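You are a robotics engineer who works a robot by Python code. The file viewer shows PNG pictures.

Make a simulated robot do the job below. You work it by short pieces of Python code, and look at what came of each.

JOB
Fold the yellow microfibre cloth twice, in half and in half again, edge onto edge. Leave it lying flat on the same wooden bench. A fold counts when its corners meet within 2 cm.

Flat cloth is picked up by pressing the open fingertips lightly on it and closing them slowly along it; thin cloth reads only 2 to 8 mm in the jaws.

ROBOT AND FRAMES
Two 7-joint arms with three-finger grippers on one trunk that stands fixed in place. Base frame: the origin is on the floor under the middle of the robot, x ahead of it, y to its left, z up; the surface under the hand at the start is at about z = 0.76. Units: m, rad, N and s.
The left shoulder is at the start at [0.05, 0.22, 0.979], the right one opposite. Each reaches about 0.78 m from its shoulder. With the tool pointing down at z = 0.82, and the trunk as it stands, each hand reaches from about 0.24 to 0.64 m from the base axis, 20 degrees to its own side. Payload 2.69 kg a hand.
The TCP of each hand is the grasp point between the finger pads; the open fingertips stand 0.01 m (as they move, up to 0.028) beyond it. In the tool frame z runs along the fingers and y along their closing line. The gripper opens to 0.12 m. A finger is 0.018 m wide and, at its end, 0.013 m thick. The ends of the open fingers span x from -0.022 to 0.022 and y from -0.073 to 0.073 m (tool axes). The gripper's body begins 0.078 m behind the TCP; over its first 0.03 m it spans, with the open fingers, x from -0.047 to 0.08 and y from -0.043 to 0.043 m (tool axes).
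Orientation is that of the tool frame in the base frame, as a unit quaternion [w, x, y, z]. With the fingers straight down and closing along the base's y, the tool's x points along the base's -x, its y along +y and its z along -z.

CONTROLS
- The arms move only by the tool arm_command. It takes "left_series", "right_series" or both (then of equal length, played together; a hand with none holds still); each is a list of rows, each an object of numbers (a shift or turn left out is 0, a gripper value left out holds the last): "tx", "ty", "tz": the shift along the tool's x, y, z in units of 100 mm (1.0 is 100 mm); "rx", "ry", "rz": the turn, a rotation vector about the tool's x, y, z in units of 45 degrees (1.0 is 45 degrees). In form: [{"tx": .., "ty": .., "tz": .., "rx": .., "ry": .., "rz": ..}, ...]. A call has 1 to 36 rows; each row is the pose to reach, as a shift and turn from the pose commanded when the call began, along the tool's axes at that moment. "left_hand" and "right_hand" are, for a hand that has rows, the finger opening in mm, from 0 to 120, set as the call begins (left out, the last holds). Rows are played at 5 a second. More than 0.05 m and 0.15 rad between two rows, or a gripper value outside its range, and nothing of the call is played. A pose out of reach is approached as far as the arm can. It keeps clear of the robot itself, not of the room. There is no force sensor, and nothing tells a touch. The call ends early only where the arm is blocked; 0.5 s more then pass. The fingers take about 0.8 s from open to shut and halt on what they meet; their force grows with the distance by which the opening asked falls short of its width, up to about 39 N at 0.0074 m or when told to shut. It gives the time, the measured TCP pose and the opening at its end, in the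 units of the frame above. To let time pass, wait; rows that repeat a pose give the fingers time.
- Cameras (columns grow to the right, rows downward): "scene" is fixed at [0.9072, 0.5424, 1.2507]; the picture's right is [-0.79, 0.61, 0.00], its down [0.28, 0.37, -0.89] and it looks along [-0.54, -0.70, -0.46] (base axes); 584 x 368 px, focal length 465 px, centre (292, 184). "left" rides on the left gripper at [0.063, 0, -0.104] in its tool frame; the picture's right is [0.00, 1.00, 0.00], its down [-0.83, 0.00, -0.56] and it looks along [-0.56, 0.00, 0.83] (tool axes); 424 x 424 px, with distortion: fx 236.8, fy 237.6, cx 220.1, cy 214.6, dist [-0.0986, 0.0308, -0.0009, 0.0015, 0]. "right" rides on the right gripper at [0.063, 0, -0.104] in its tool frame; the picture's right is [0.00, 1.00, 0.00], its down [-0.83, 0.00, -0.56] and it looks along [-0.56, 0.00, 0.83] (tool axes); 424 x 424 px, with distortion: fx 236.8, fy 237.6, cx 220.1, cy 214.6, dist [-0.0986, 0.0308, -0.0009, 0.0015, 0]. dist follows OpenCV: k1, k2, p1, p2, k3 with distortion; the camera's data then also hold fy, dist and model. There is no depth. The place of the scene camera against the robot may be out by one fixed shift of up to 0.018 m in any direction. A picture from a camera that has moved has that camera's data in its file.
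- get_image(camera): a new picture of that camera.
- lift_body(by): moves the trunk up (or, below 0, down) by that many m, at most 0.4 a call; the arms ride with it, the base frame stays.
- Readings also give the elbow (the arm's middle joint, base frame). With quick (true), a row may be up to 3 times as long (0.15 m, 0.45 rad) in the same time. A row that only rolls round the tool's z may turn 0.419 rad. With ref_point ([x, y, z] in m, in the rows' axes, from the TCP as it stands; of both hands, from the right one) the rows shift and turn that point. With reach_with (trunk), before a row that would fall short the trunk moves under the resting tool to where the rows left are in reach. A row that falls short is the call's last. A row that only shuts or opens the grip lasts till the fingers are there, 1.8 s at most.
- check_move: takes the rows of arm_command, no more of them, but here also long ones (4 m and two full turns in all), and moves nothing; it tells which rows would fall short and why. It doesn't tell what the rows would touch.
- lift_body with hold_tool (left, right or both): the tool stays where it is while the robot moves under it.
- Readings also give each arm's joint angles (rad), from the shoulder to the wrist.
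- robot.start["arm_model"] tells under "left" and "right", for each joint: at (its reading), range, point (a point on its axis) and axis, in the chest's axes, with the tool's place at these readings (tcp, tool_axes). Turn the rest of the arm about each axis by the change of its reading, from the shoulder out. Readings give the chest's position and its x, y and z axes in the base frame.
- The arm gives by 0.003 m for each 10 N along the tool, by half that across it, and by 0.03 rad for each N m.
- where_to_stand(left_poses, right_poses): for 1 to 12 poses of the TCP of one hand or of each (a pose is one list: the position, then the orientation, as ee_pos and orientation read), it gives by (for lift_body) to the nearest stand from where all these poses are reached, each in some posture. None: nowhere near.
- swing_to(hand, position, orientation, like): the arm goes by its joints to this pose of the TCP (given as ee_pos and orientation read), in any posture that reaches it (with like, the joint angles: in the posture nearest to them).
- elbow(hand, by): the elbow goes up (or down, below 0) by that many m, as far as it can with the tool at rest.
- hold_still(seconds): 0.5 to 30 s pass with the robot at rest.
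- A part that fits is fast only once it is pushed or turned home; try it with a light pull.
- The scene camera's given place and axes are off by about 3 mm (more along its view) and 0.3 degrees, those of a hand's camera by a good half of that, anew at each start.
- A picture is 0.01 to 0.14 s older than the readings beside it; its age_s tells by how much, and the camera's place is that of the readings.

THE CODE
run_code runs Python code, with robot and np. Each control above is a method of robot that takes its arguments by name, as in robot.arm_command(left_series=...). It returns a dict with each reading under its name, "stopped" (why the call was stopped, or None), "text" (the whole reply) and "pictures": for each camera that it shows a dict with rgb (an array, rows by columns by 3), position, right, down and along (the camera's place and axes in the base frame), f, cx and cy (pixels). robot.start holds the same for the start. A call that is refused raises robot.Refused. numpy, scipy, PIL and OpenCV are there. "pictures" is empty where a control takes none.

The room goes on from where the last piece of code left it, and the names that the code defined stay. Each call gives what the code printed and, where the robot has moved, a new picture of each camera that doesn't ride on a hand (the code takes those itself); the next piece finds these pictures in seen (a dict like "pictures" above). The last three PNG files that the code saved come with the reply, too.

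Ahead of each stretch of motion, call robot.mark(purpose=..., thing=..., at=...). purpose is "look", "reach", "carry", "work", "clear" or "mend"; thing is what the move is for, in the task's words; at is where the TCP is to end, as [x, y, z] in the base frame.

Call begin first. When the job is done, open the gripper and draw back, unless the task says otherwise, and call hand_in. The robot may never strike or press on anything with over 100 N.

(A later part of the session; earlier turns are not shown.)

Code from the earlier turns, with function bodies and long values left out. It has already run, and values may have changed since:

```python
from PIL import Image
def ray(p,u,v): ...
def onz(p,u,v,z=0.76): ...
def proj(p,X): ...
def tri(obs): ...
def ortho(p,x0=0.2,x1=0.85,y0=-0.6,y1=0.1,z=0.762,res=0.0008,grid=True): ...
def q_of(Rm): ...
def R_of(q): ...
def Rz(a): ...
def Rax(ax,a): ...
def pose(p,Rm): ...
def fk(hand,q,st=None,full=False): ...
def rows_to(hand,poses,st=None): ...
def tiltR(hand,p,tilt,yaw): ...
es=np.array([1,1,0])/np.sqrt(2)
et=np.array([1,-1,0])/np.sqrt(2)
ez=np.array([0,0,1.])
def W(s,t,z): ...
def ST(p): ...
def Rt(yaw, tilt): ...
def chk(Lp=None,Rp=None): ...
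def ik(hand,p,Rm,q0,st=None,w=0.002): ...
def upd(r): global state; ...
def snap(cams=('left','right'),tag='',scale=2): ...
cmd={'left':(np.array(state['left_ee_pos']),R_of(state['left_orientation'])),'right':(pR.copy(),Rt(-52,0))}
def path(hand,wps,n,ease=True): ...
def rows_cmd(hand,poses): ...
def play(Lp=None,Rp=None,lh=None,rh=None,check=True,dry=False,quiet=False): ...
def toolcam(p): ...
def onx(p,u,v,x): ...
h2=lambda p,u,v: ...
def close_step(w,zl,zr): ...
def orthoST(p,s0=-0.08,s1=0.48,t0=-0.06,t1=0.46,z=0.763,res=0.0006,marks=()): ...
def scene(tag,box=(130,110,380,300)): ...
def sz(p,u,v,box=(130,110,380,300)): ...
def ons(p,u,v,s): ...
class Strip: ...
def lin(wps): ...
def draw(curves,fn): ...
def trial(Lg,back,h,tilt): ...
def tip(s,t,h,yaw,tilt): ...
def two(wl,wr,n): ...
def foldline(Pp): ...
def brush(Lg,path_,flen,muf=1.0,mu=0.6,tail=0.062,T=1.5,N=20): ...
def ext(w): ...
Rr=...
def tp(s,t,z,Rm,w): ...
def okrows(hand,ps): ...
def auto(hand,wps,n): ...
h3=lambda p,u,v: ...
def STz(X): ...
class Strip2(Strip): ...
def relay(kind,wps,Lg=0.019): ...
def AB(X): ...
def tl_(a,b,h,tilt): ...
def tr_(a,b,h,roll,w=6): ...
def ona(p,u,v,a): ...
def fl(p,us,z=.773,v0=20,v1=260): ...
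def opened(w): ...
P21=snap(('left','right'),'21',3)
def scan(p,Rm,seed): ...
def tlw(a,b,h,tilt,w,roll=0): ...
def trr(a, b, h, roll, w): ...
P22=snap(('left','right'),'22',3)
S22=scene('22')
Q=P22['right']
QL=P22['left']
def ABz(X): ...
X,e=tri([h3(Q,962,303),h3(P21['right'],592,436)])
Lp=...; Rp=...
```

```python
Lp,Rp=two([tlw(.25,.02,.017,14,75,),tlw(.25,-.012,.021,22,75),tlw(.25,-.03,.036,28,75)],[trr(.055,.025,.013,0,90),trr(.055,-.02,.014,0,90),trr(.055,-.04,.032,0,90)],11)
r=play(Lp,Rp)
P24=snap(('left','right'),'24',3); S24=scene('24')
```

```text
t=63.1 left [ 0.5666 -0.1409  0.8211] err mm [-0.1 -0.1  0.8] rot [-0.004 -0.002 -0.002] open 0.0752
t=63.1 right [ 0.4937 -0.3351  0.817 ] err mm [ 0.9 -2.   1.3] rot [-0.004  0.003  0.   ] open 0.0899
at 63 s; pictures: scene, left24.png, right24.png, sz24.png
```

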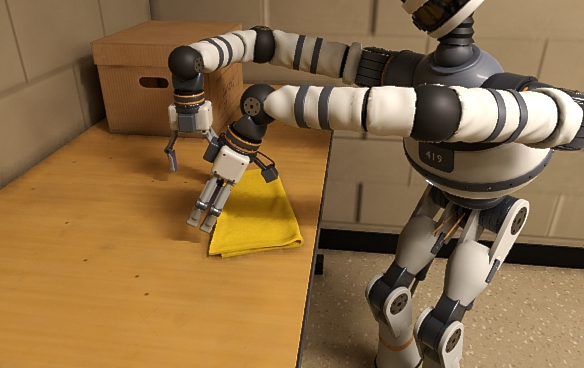

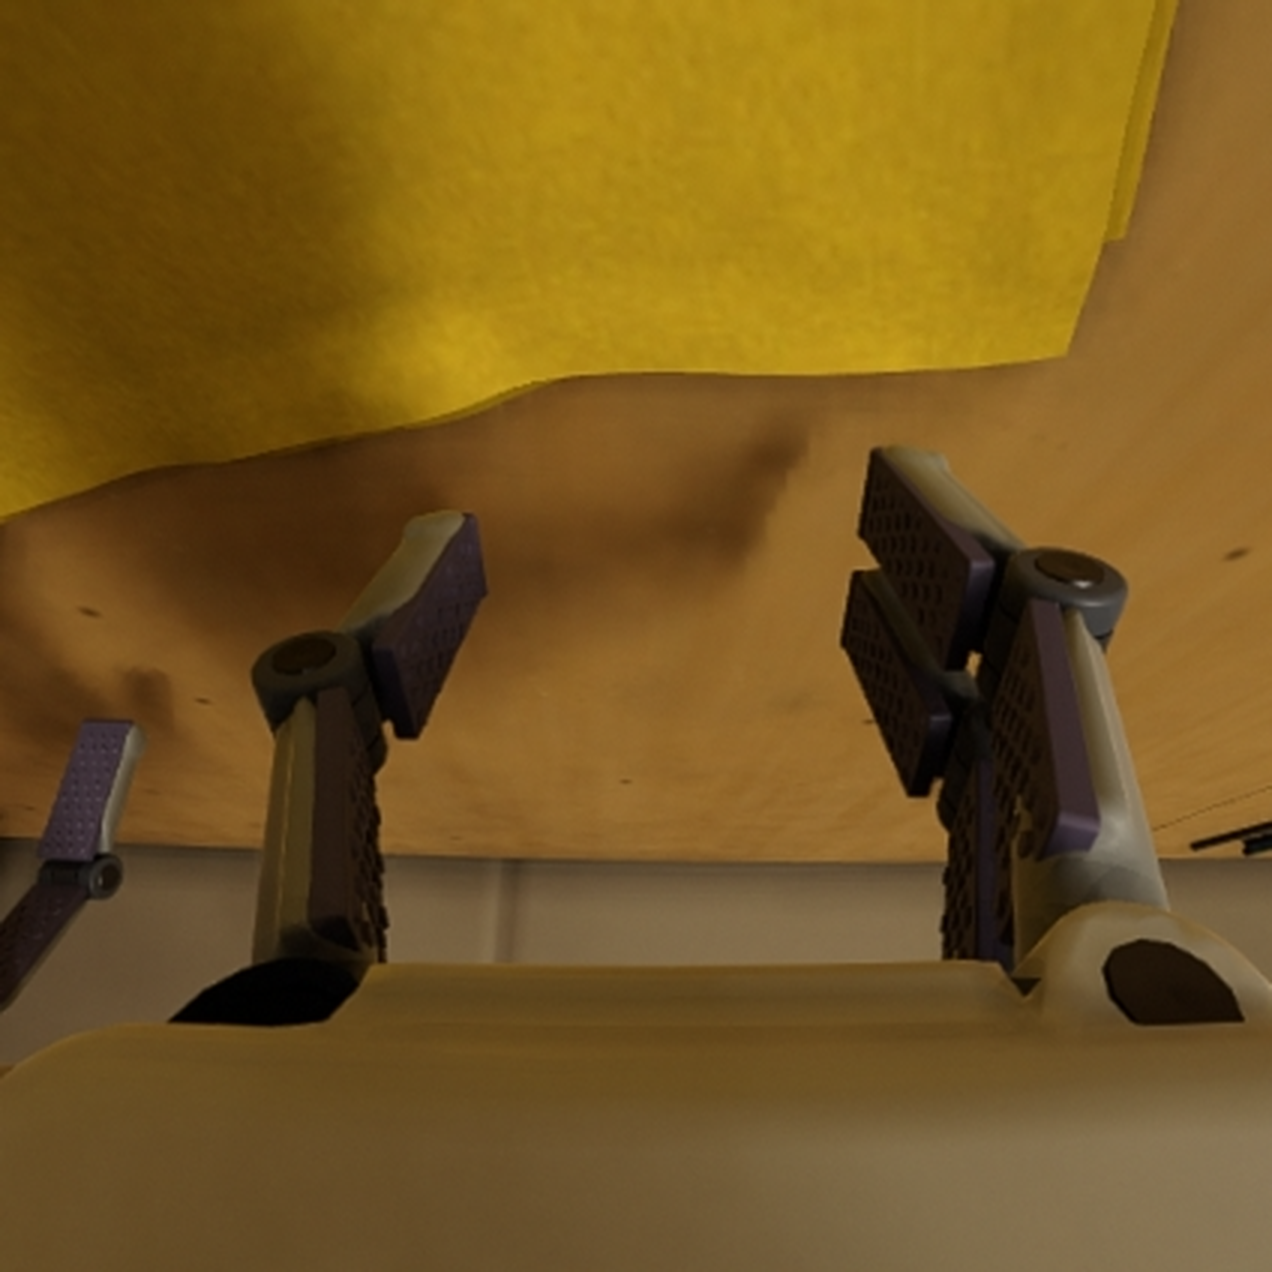

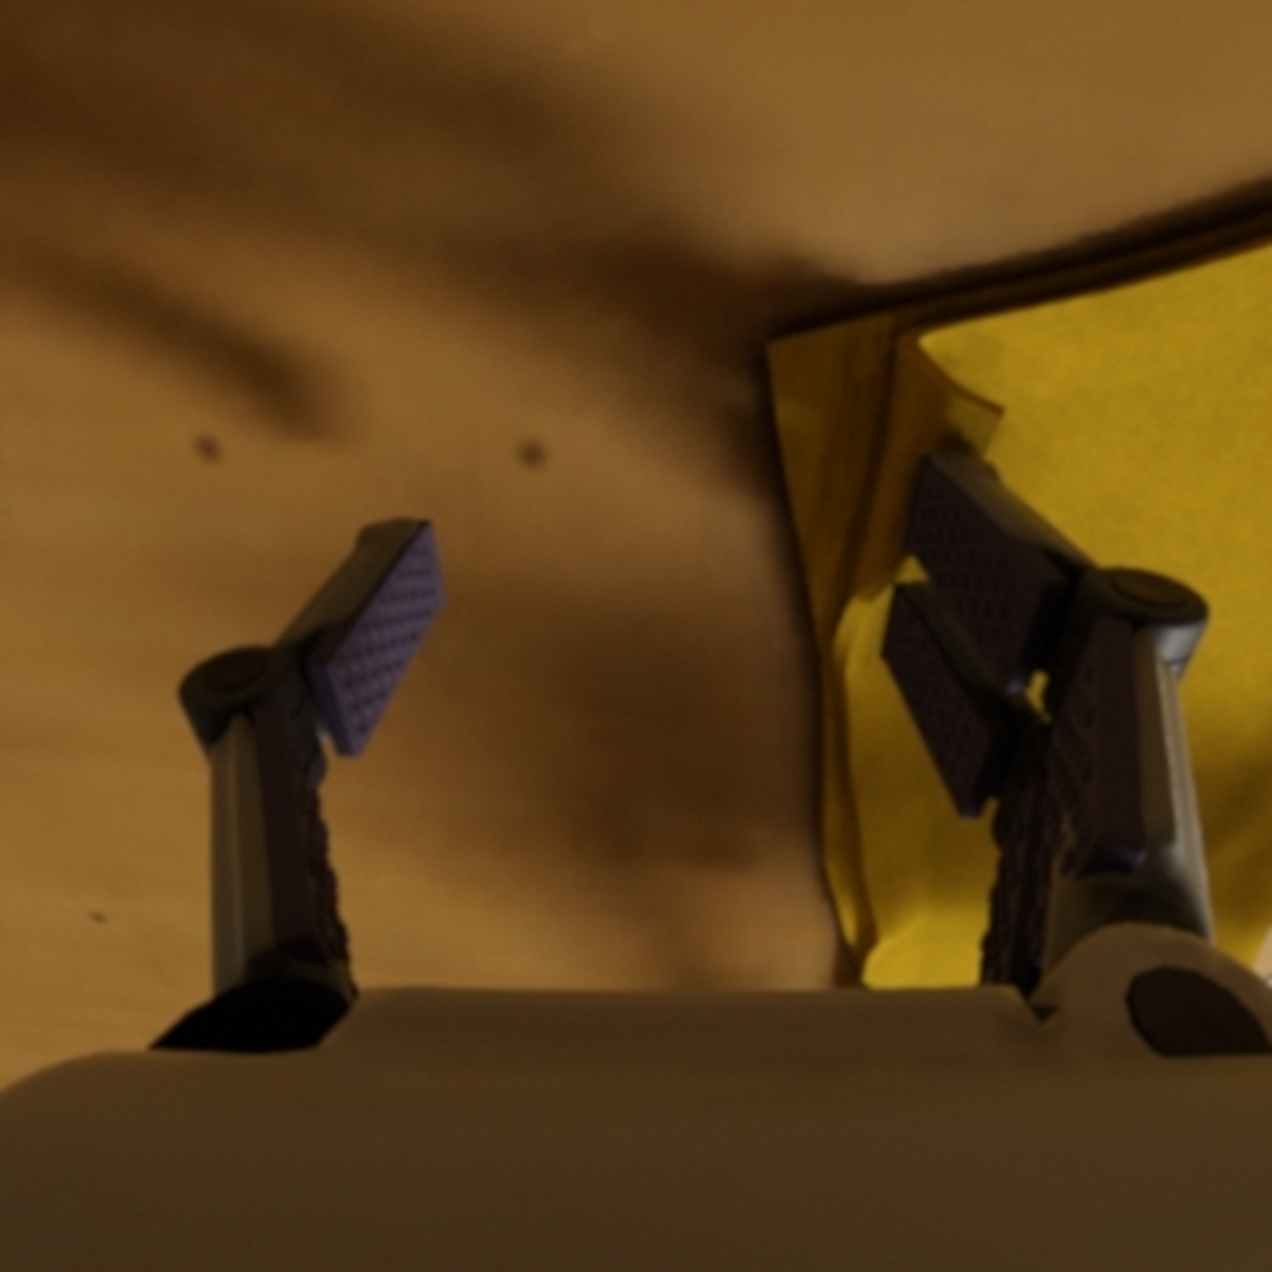

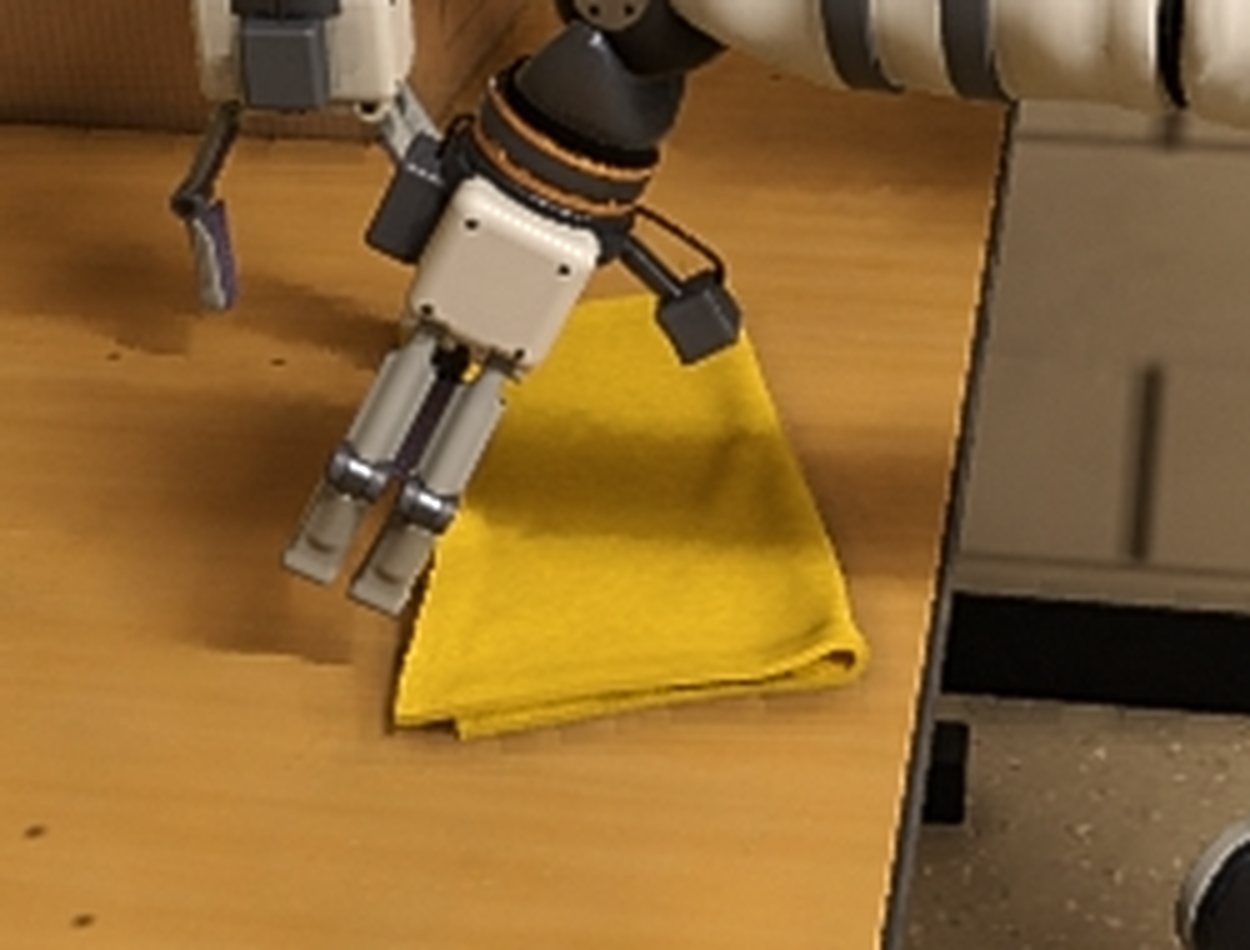

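```python
Q=P24['right'];QL=P24['left']
Bn=onz(*h3(QL,1067,354),.767);Cn=onz(*h3(QL,1126,238),.765)
print('B',STz(Bn),'C',STz(Cn),'dist',np.linalg.norm(Bn-Cn))
print('scene B',STz(onz(*sz(S24,393,722),.766)),'C',STz(onz(*sz(S24,459,735),.764)),'apex',STz(onz(*sz(S24,868,660),.772)),'apex low',STz(onz(*sz(S24,845,682),.764)))
print('tri B',[STz(x) if i==0 else x for i,x in enumerate(tri([h3(QL,1067,354),sz(S24,393,720)]))])
print('D',STz(onz(*h3(Q,767,345),.765)),'curl',STz(onz(*h3(Q,905,330),.772)),'tip',STz(onz(*h3(Q,1003,411),.79)))
print('right side edge',[STz(onz(*h3(Q,u,v),.767)) for u,v in [(900,315),(1100,270),(1270,222)]])
print('top far edge L',[STz(onz(*h3(QL,u,v),.768)) for u,v in [(800,376),(600,373),(450,412),(200,463),(5,520)]])
print('far edge R',[STz(onz(*h3(Q,u,v),.765)) for u,v in [(795,520),(820,690),(822,850),(860,980)]])
print('fold line',[STz(onz(*sz(S24,u,v),.772)) for u,v in [(745,335),(790,450),(830,555),(868,660)]])
Image.fromarray(orthoST(S24,t1=0.36,z=.766)).save('oS.png')
Image.fromarray(Q['rgb'][90:230,240:380]).resize((1120,1120),Image.BICUBIC).point(lambda v:min(255,int(v*1.7))).save('z.png')
```

```text
B [0.3841 0.1822 0.767 ] C [0.3819 0.1588 0.765 ] dist 0.02360305643959698
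scene B [0.3859 0.1837 0.766 ] C [0.3877 0.1597 0.764 ] apex [0.3358 0.0223 0.772 ] apex low [0.3391 0.0302 0.764 ]
tri B [array([0.3851, 0.1835, 0.766 ]), [0.0004, 0.0004]]
D [0.076  0.2667 0.765 ] curl [0.069  0.2411 0.772 ] tip [0.0782 0.2252 0.79  ]
right side edge [array([0.0669, 0.2412, 0.767 ]), array([0.0537, 0.2033, 0.767 ]), array([0.0413, 0.1729, 0.767 ])]
top far edge L [array([0.3311, 0.193 , 0.768 ]), array([0.2905, 0.1957, 0.768 ]), array([0.2583, 0.2084, 0.768 ]), array([0.1949, 0.2277, 0.768 ]), array([0.1286, 0.2533, 0.768 ])]
far edge R [array([0.1141, 0.2534, 0.765 ]), array([0.1627, 0.2366, 0.765 ]), array([0.2274, 0.2211, 0.765 ]), array([0.3032, 0.1878, 0.765 ])]
fold line [array([0.0847, 0.1059, 0.772 ]), array([0.1879, 0.0709, 0.772 ]), array([0.2674, 0.0444, 0.772 ]), array([0.3358, 0.0223, 0.772 ])]
at 63 s; pictures: oS.png, z.png
```

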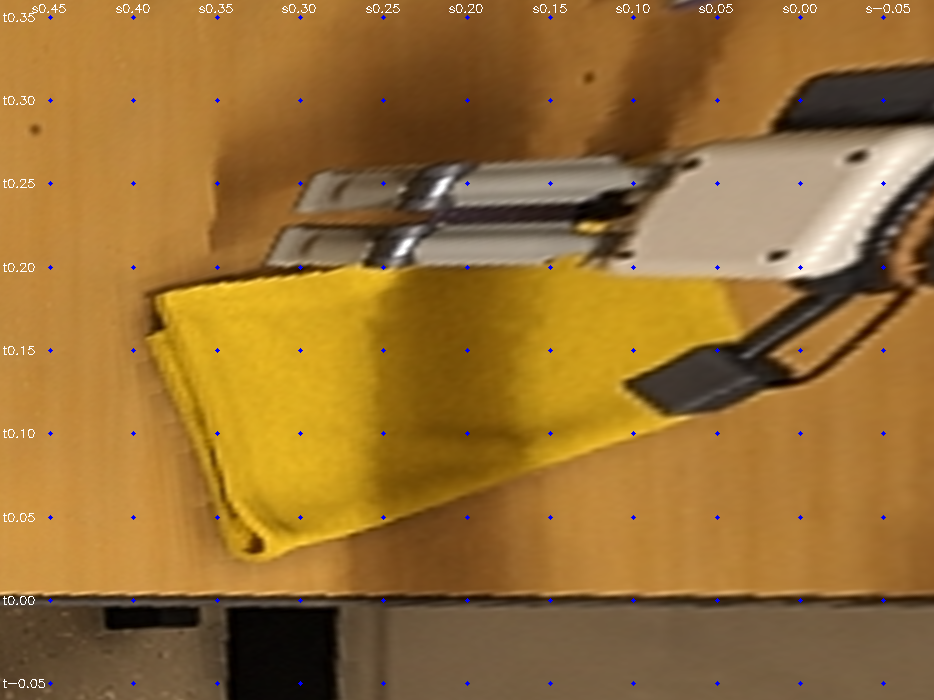

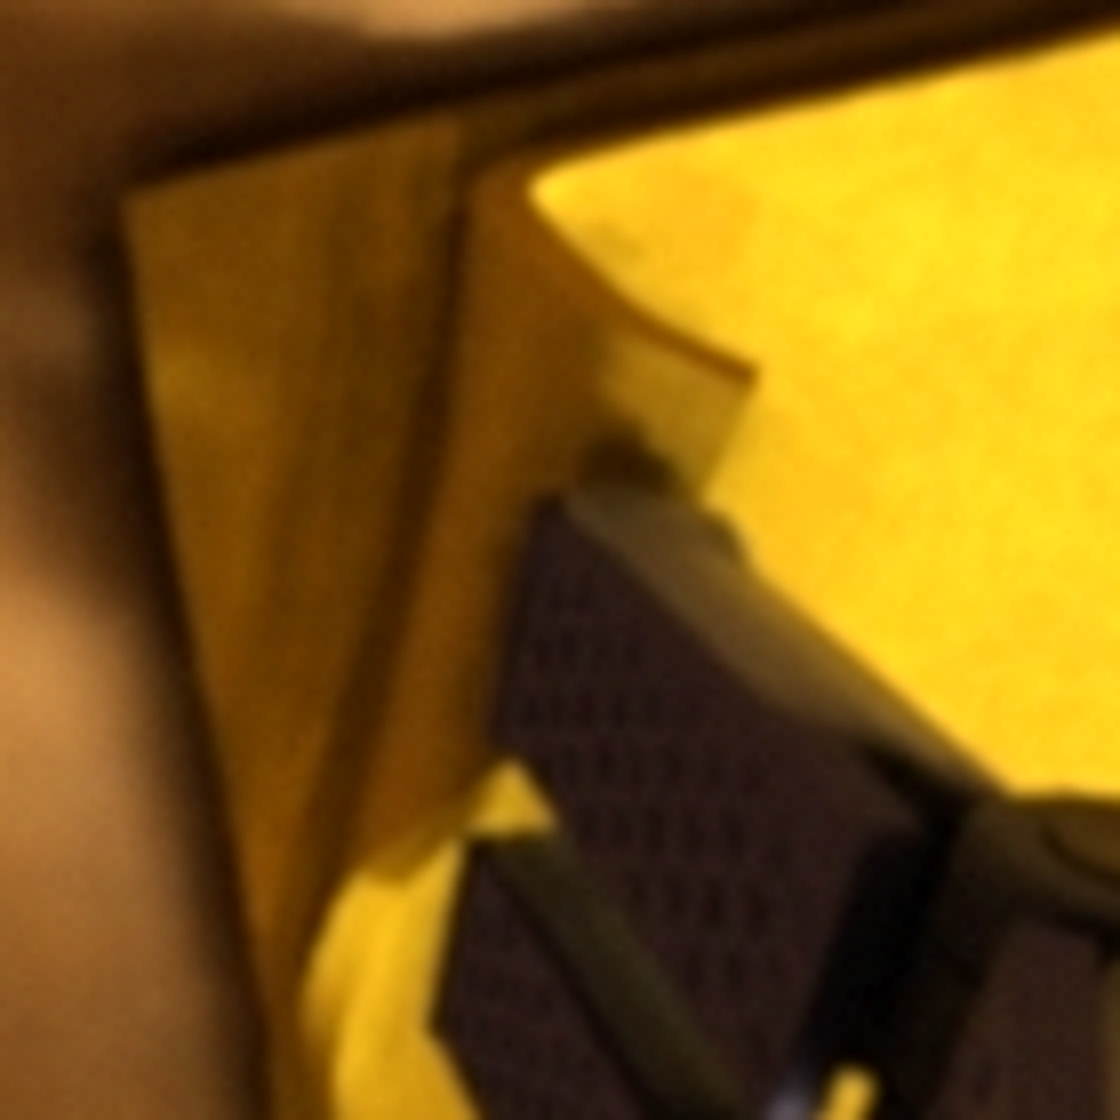

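```python
pR_,RR=cmd['right']; fw=0.33*es+0.94*et
Rp=auto('right',[(pR_+0.022*fw+0.001*ez,RR),(pR_+0.04*fw+0.012*ez,RR),(pR_+0.035*fw+0.06*ez-0.01*es,Rz(8)@RR)],14)
pL_,RL=cmd['left']
Lp=auto('left',[(pL_+0.05*ez-0.01*et,Rt(-42,25)),(W(.37,.04,.93),Rt(-50,18)),(W(.40,-.12,.96),Rt(-65,15))],14)
print(len(Lp),len(Rp))
robot.mark(purpose='mend',thing='tip the curled right corner of the yellow cloth over',at=Rp[-1][0].tolist())
r=play(Lp,Rp)
P25=snap(('left','right'),'25',3); S25=scene('25')
```

```text
14 14
t=66.4 left [0.4118 0.154  0.96  ] err mm [ 1.8 -1.7  0. ] rot [-0.001 -0.006  0.002] open 0.0752
t=66.4 right [ 0.5179 -0.356   0.876 ] err mm [ 0.7 -0.7  0.3] rot [ 0.003 -0.001 -0.001] open 0.0899
at 66 s; pictures: scene, left25.png, right25.png, sz25.png
```

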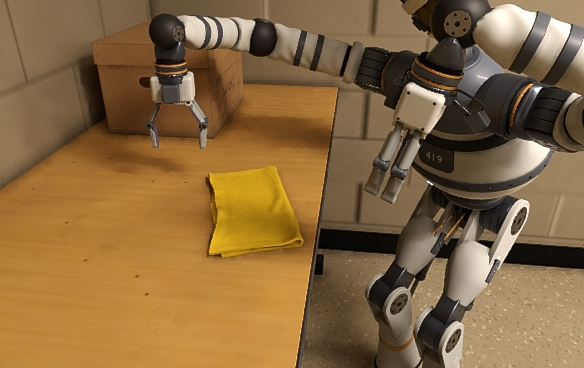

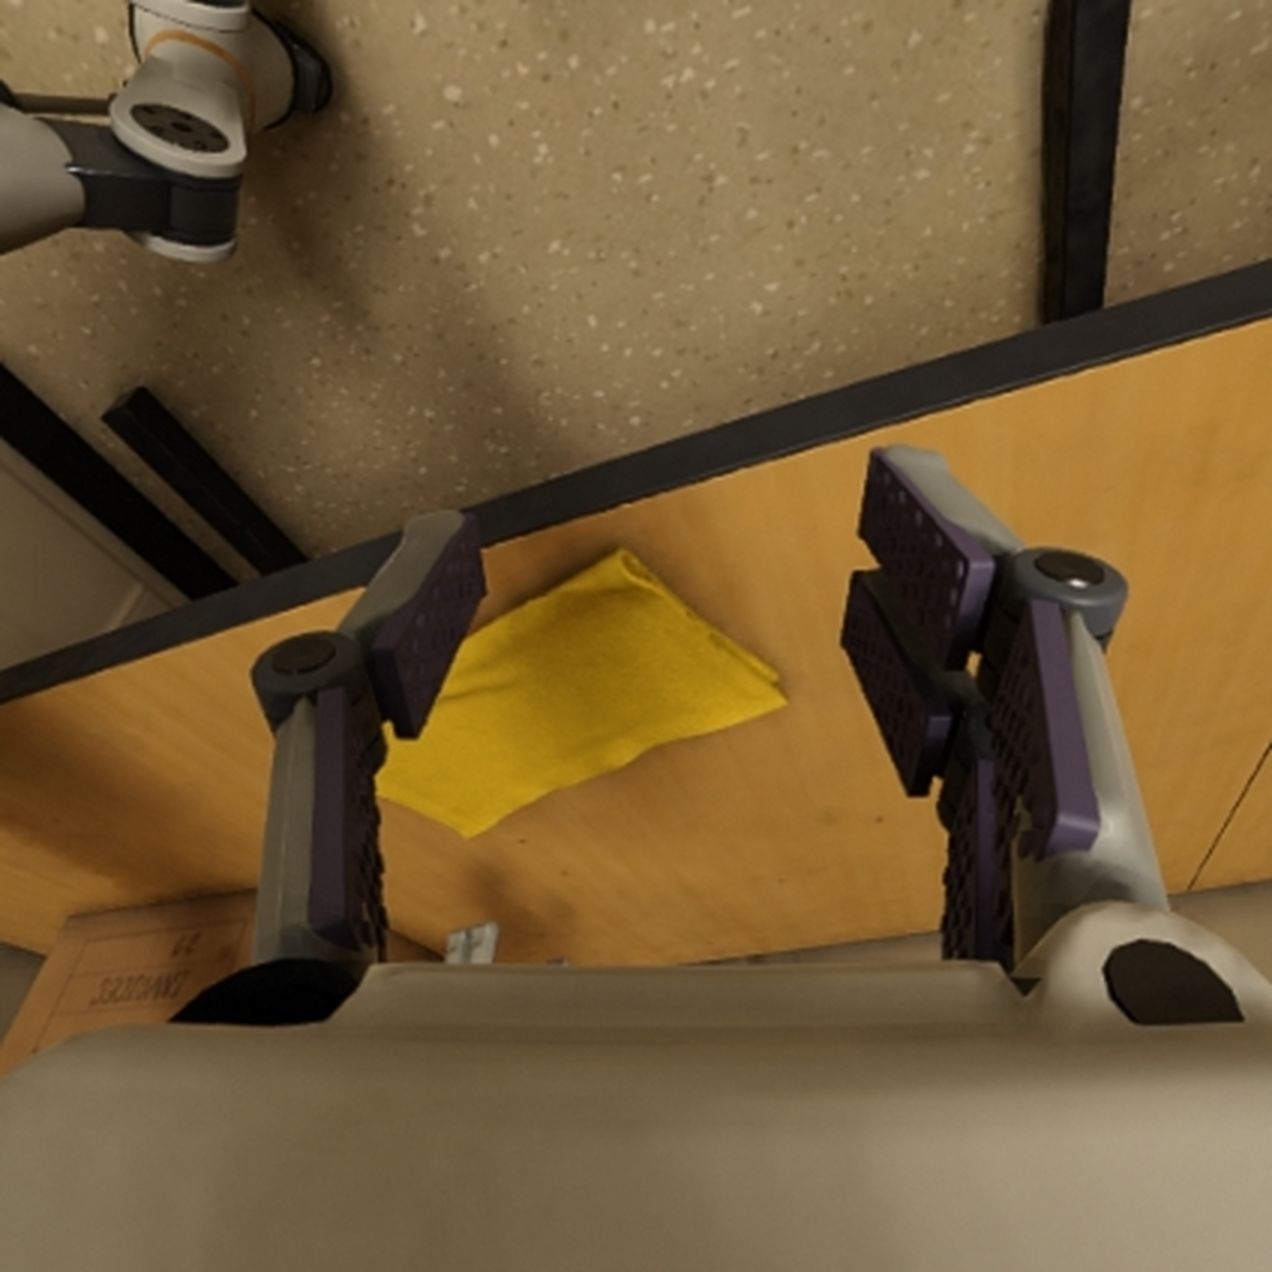

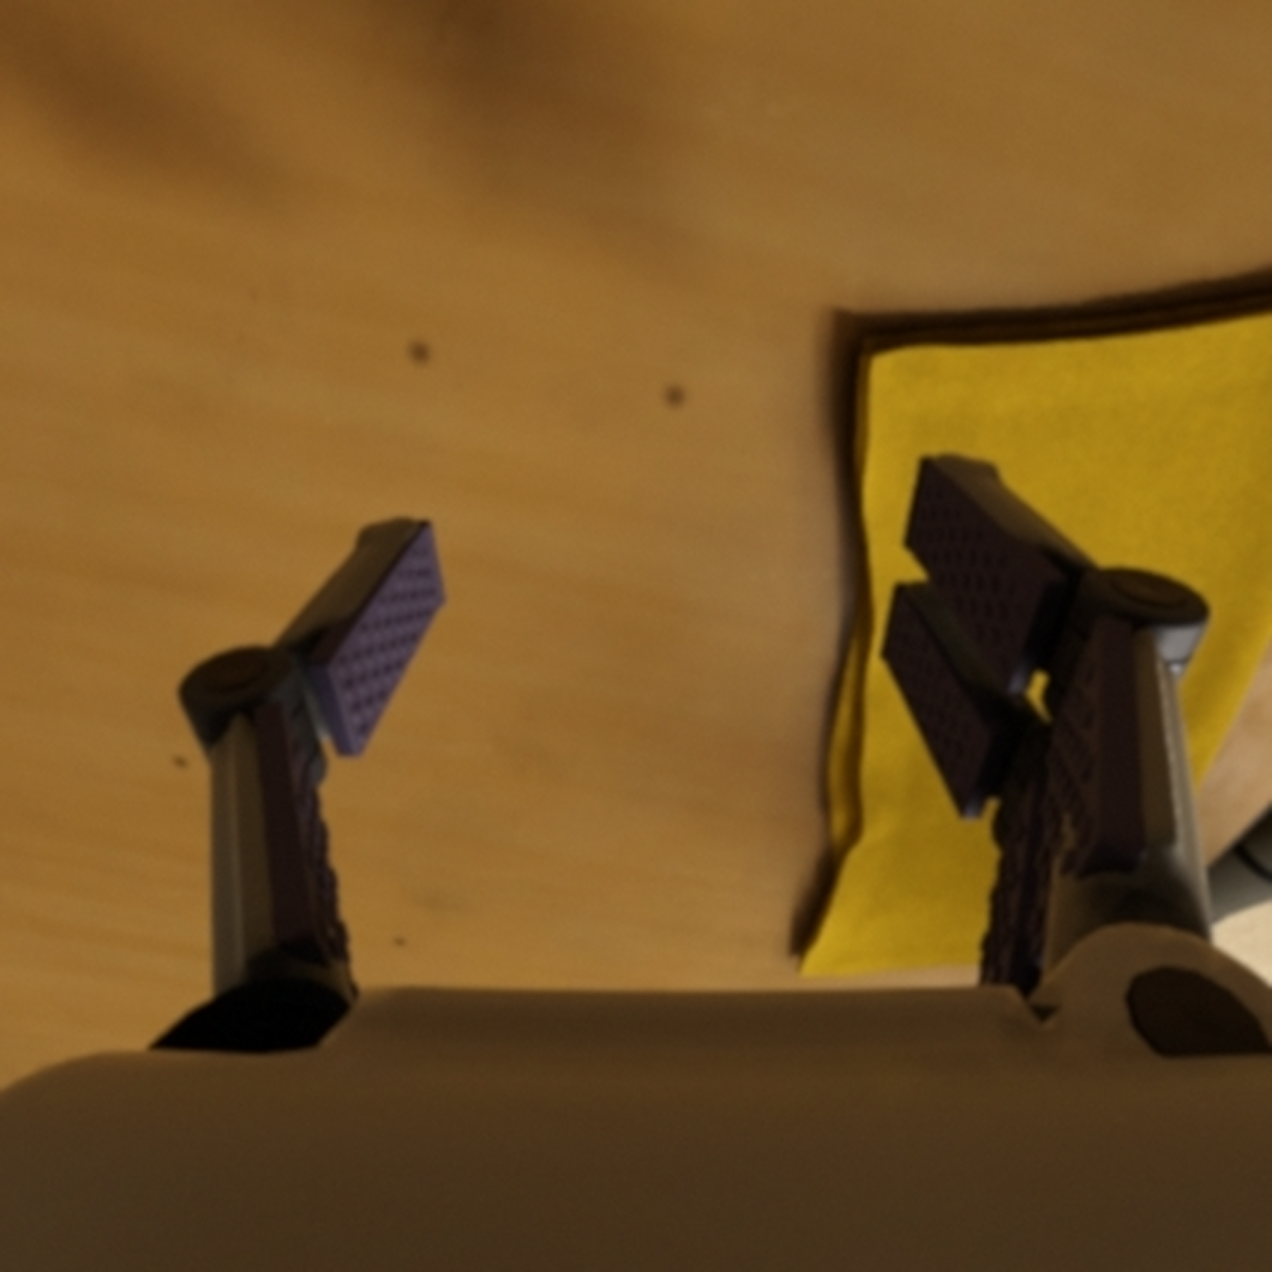

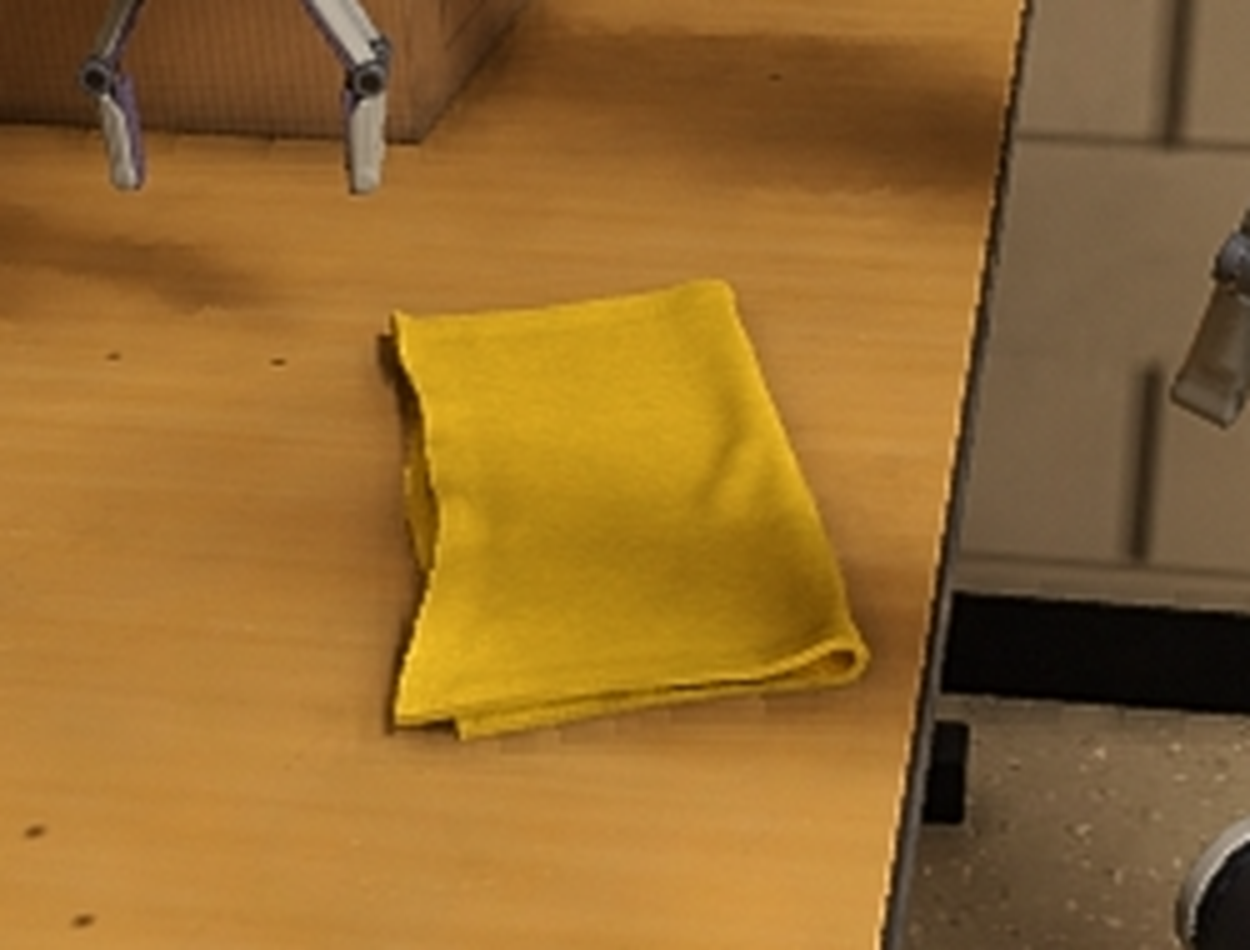

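```python
Q=P25['right'];QL=P25['left']
X,e=tri([h3(Q,872,357),sz(S25,393,315)]); print('A',STz(X),e); An=X
print('D',STz(onz(*h3(Q,865,340),.765)))
print('B',STz(onz(*h3(Q,802,974),.767)),STz(onz(*sz(S25,393,722),.766)),STz(onz(*h3(QL,788,702),.767)),'C',STz(onz(*sz(S25,459,733),.765)),STz(onz(*h3(QL,779,679),.765)))
print('apex R',STz(onz(*sz(S25,733,292),.772)))
Image.fromarray(orthoST(S25,t1=0.33,z=.767,s0=-.02,s1=.44,t0=-.02,res=.0004)).save('oS.png')
Dst=np.array([0.076,0.2667]); Cst=np.array([0.384,0.159]); ea=(Cst-Dst)/np.linalg.norm(Cst-Dst); eb=np.array([ea[1],-ea[0]]); dy=np.degrees(np.arctan2(-ea[1],ea[0])); print(dy,np.linalg.norm(Cst-Dst))
print('B',AB([0.385,0.183]),'A',AB(An),'apexL',AB([0.3358,0.0223]),'apexR',AB(onz(*sz(S25,733,292),.772)))
print('top edge',[AB(onz(*h3(P24['left'],u,v),.768)) for u,v in [(1067,354),(950,368),(800,376),(600,373),(450,412)]])
```

```text
A [0.0804 0.2691 0.7714] [0.0041, 0.0041]
D [0.0757 0.2669 0.765 ]
B [0.3784 0.1768 0.767 ] [0.3859 0.1837 0.766 ] [0.3774 0.184  0.767 ] C [0.3879 0.1596 0.765 ] [0.3771 0.1603 0.765 ]
apex R [0.0405 0.1185 0.772 ]
19.273472135700416 0.32628712815555566
B [ 0.3193 -0.023 ] A [ 0.0033 -0.0037] apexL [0.3259 0.1449] apexR [0.0154 0.1516]
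top edge [array([ 0.3183, -0.021 ]), array([ 0.2952, -0.0195]), array([ 0.2652, -0.0146]), array([ 0.2259, -0.0038]), array([ 0.1913, -0.0051])]
at 66 s; pictures: oS.png
```

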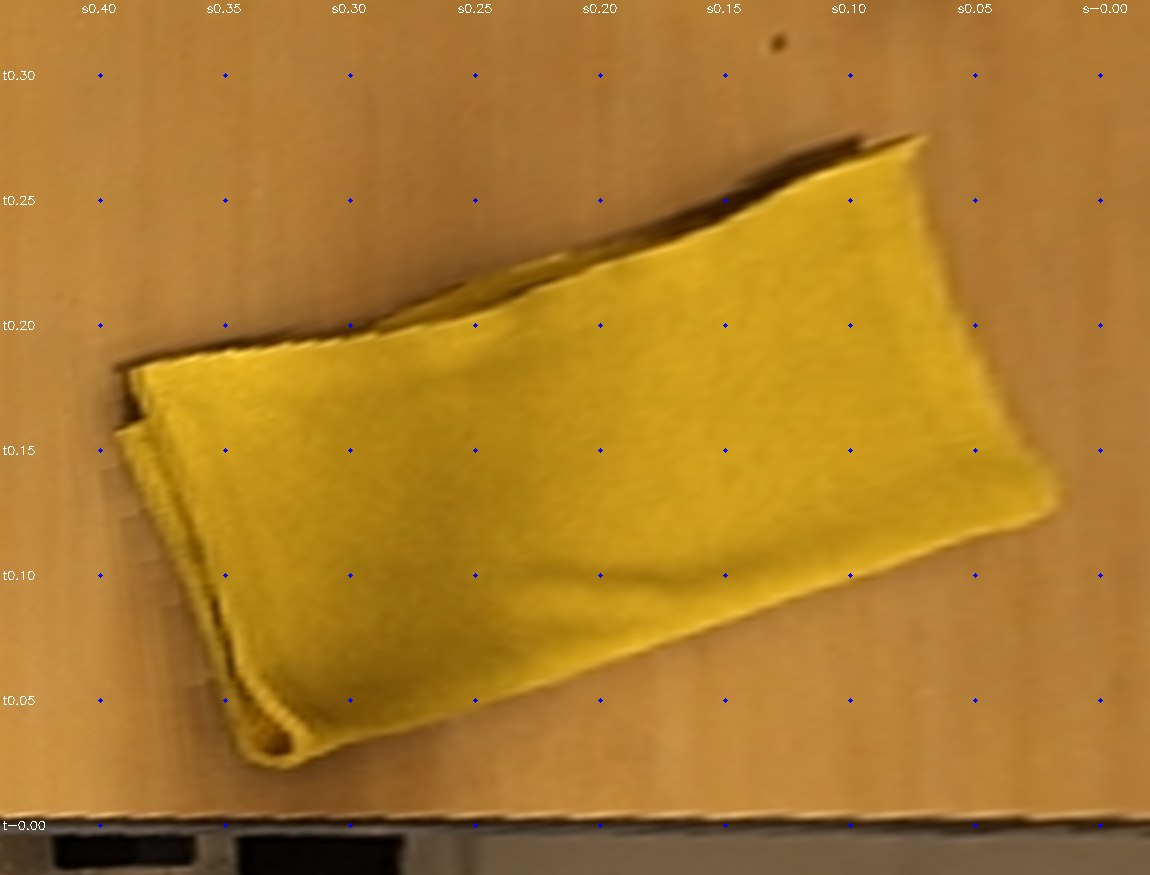

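```python
def Wab(a,b,z): s,t=Dst+a*ea+b*eb; return W(s,t,z)
EA=ea[0]*es+ea[1]*et; EB=eb[0]*es+eb[1]*et
def grip2(a,bT,zT,bF,zF,lean=2):
    # thumb pad tip at (bT,zT), two-finger pad tip at (bF,zF); returns pose and opening
    w=(bF-bT); roll=np.degrees(np.arctan2(zF-zT,w+0.011))
    Rm=Rz(dy)@Rr(45,roll)@Rax([0,-1,0],-lean)
    w=w/np.cos(np.radians(roll))
    zmid=(zT+zF)/2+0.001*np.sin(np.radians(abs(roll)))+0.009*np.sin(np.radians(lean))
    return (Wab(a,(bT+bF)/2,zmid)-ext(w*1000)*Rm[:,2],Rm),w*1000
g,w=grip2(.298,-.027,.7612,.045,.7675); print(g[1][:,2]@EA,g[1][:,2]@EB,g[1][:,1]@EB,w)
for lean in (0,2,4,6):
    seq=[grip2(.298,-.027,.80,.045,.806,lean)[0],grip2(.298,-.027,.7612,.045,.7675,lean)[0],grip2(.298,-.005,.7625,.045,.7675,lean)[0],grip2(.298,.009,.7625,.075,.771,lean)[0]]
    print(lean,play(None,seq,dry=True))
```

```text
-0.03489949670250096 0.07563979497232932 0.9971317086641086 72.20711103095985
0 every row is in reach
2 right hand would fall short: row 1, 2 (row 1: the arm is stretched; short by 0.012 m and 0.0 rad; another posture of the arm reaches the last pose; with reach_with the robot looks for a place from which the rows are in reach)
4 right hand would fall short: row 1, 2 (row 1: the arm is stretched; short by 0.023 m and 0.017 rad; another posture of the arm reaches the last pose; with reach_with the robot looks for a place from which the rows are in reach)
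6 right hand would fall short: row 1, 2, 3 (row 1: the arm is stretched; short by 0.033 m and 0.017 rad; another posture of the arm reaches the last pose; with reach_with the robot looks for a place from which the rows are in reach)
at 66 s; pictures: scene
```

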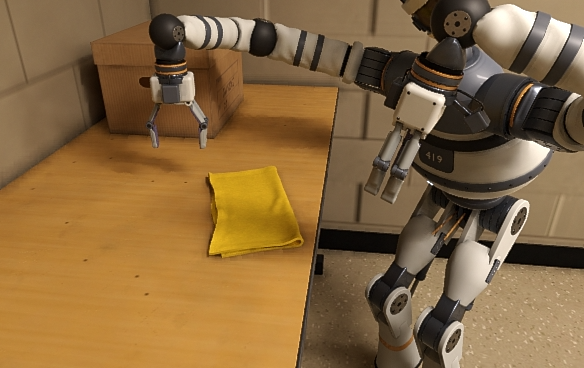

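```python
def grip2(a,bT,zT,bF,zF,lean=2):
    w=(bF-bT); roll=np.degrees(np.arctan2(zF-zT,w+0.011))
    Rm=Rz(dy)@Rr(45,roll)@Rax([0,-1,0],lean)
    w=w/np.cos(np.radians(roll))
    zmid=(zT+zF)/2+0.001*np.sin(np.radians(abs(roll)))+0.009*np.sin(np.radians(lean))
    return (Wab(a,(bT+bF)/2,zmid)-ext(w*1000)*Rm[:,2],Rm),w*1000
g,w=grip2(.298,-.028,.785,.045,.7913); print(g[1][:,2]@EA)
Rp=auto('right',[(Wab(.2,-.015,.85),g[1]),g],11)
robot.mark(purpose='mend',thing='bring the overhanging left top corner of the yellow cloth back onto its mate',at=grip2(.298,-.027,.7612,.045,.7675)[0][0].tolist())
r=play(None,Rp,rh=w); print(r['right_joint angles'])
P26=snap(('left','right'),'26',3); S26=scene('26')
```

```text
0.03489949670250096
t=68.9 right [ 0.5757 -0.0758  0.8123] err mm [-1.6  0.5 -0.7] rot [-0.004  0.002  0.004] open 0.0729
[2.18, 0.003, 1.356, 0.511, -1.227, -1.621, -0.62]
at 69 s; pictures: scene, left26.png, right26.png, sz26.png
```

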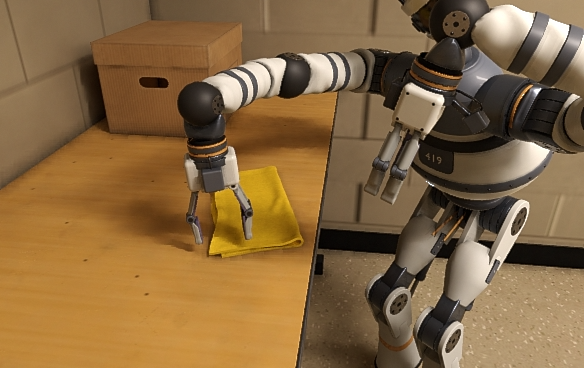

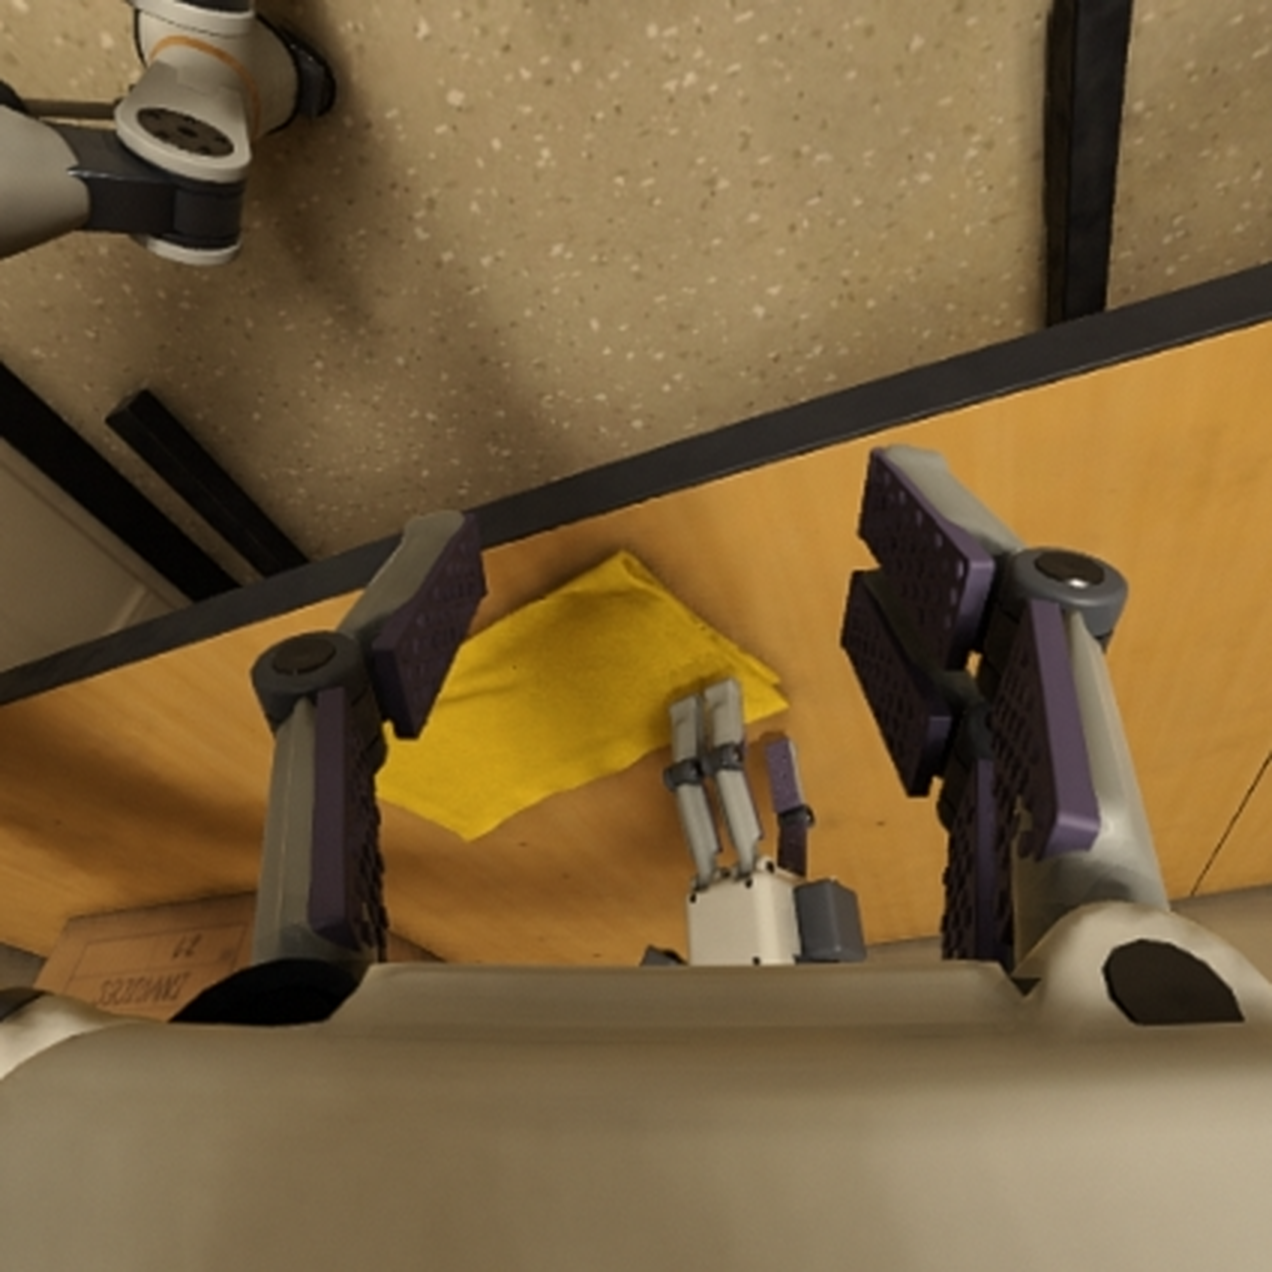

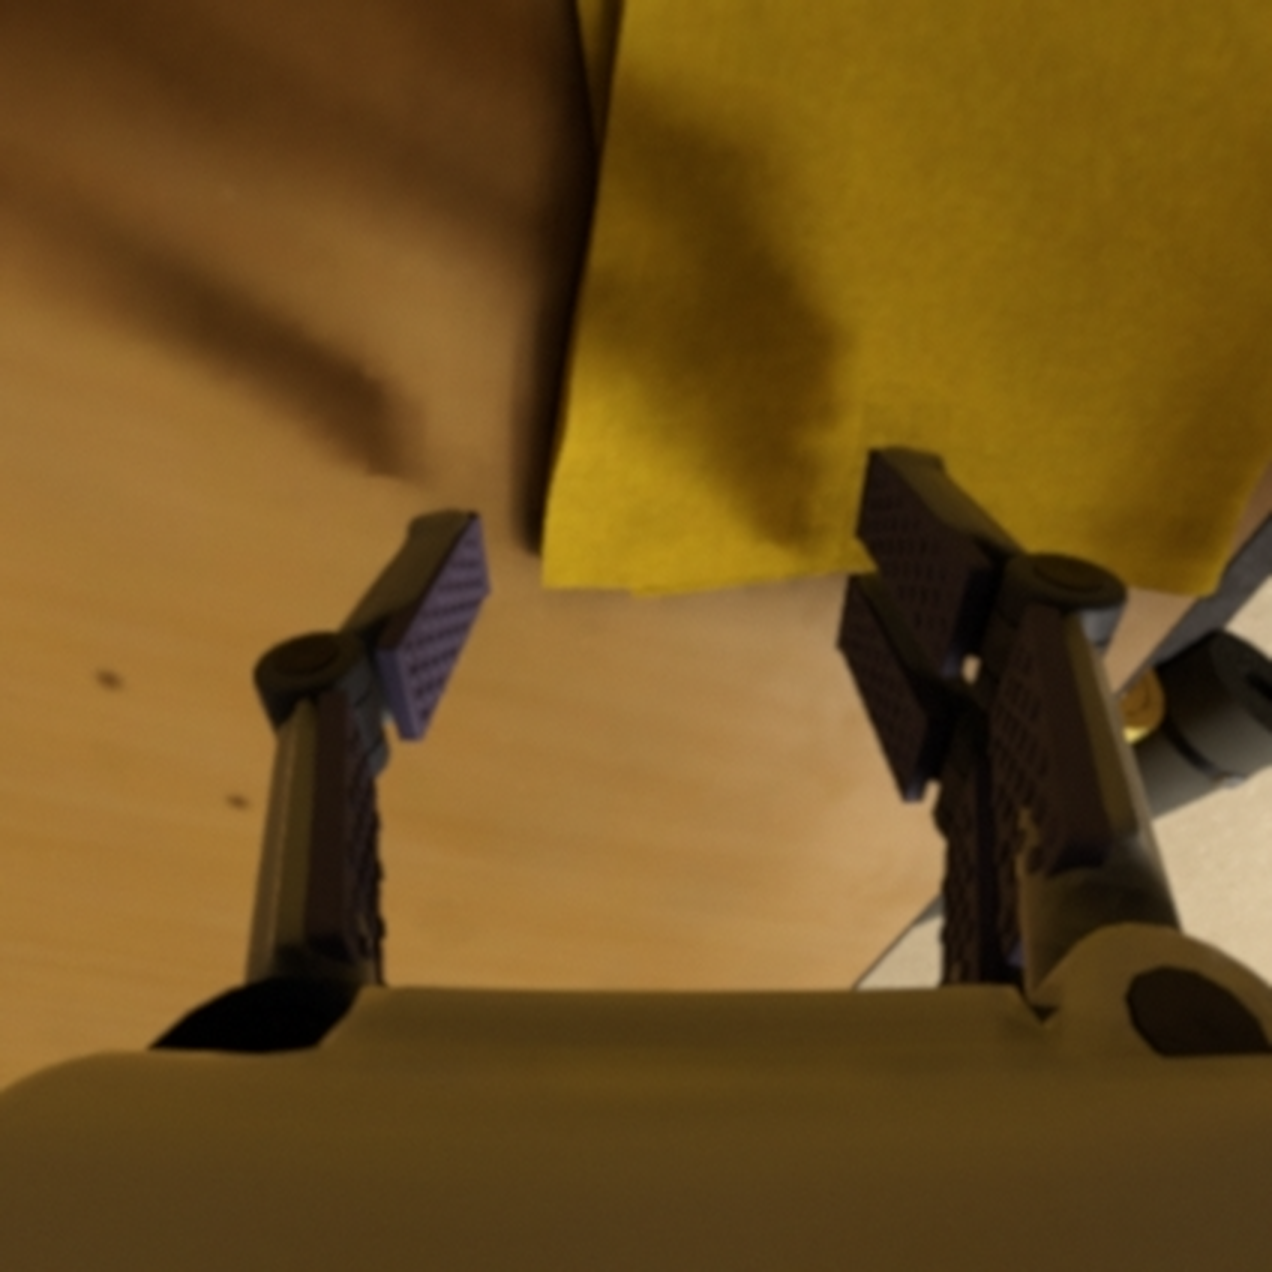

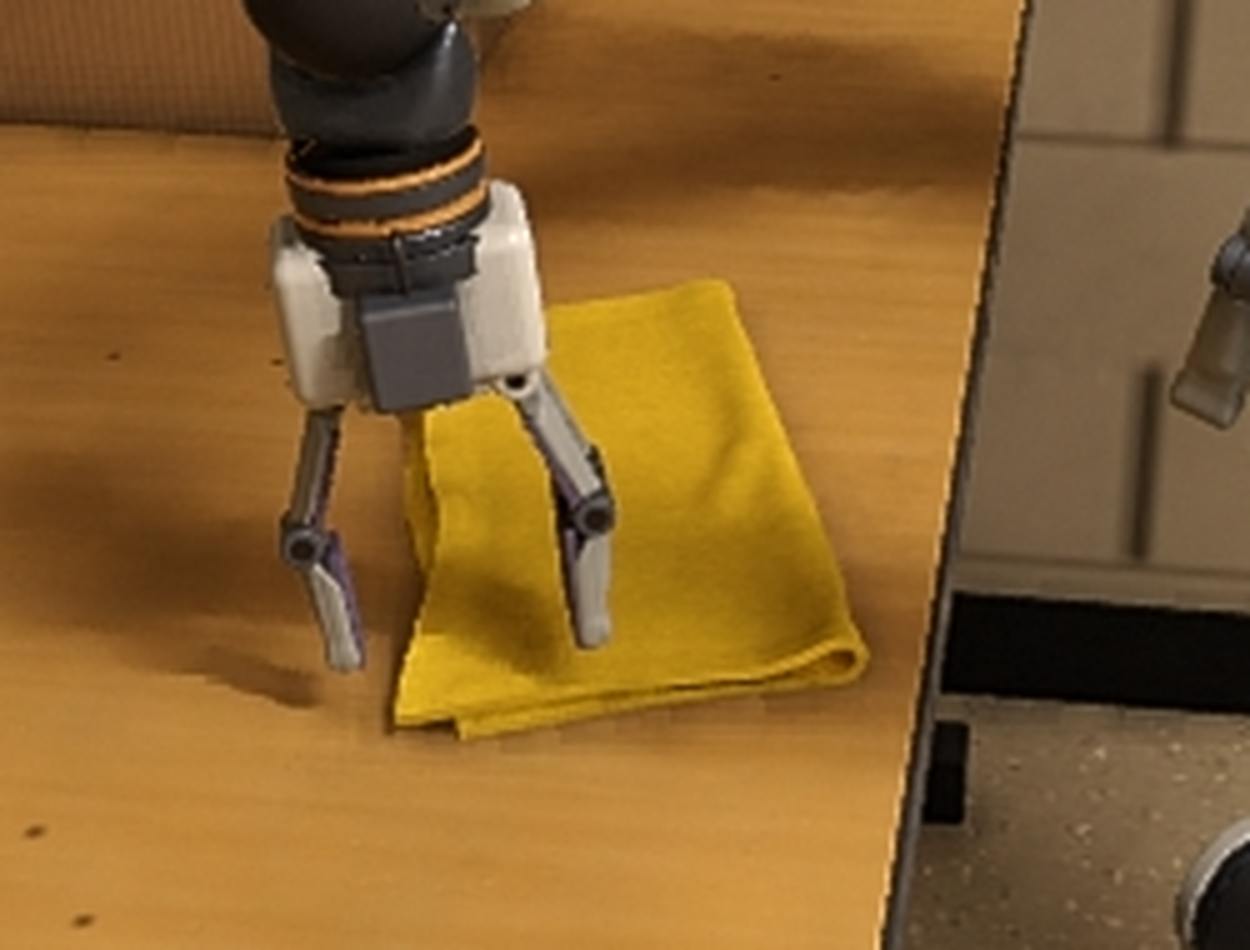

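```python
Q=P26['right']
print('B',AB(onz(*h3(Q,543,586),.767)),'C',AB(onz(*h3(Q,632,596),.765)),'edge',[AB(onz(*h3(Q,u,v),.767)) for u,v in [(548,500),(567,420),(578,300),(600,150)]])
X,e=tri([h3(Q,543,586),h3(P24['left'],1067,354)]);print(ABz(X),e)
g,w=grip2(.298,-.028,.7618,.045,.7672)
r=play(None,auto('right',[g],5))
P27=snap(('right',),'27',3); S27=scene('27')
```

```text
B [ 0.3174 -0.0173] C [0.3225 0.0039] edge [array([ 0.2955, -0.0142]), array([ 0.2777, -0.0088]), array([ 0.2544, -0.0051]), array([0.2297, 0.0001])]
[ 0.3155 -0.0169  0.0088] [0.0008, 0.0008]
t=70.3 right [ 0.5772 -0.0763  0.7896] err mm [ 0.1 -0.2  0.3] rot [-0.003  0.002  0.003] open 0.0729
at 70 s; pictures: scene, right27.png, sz27.png
```

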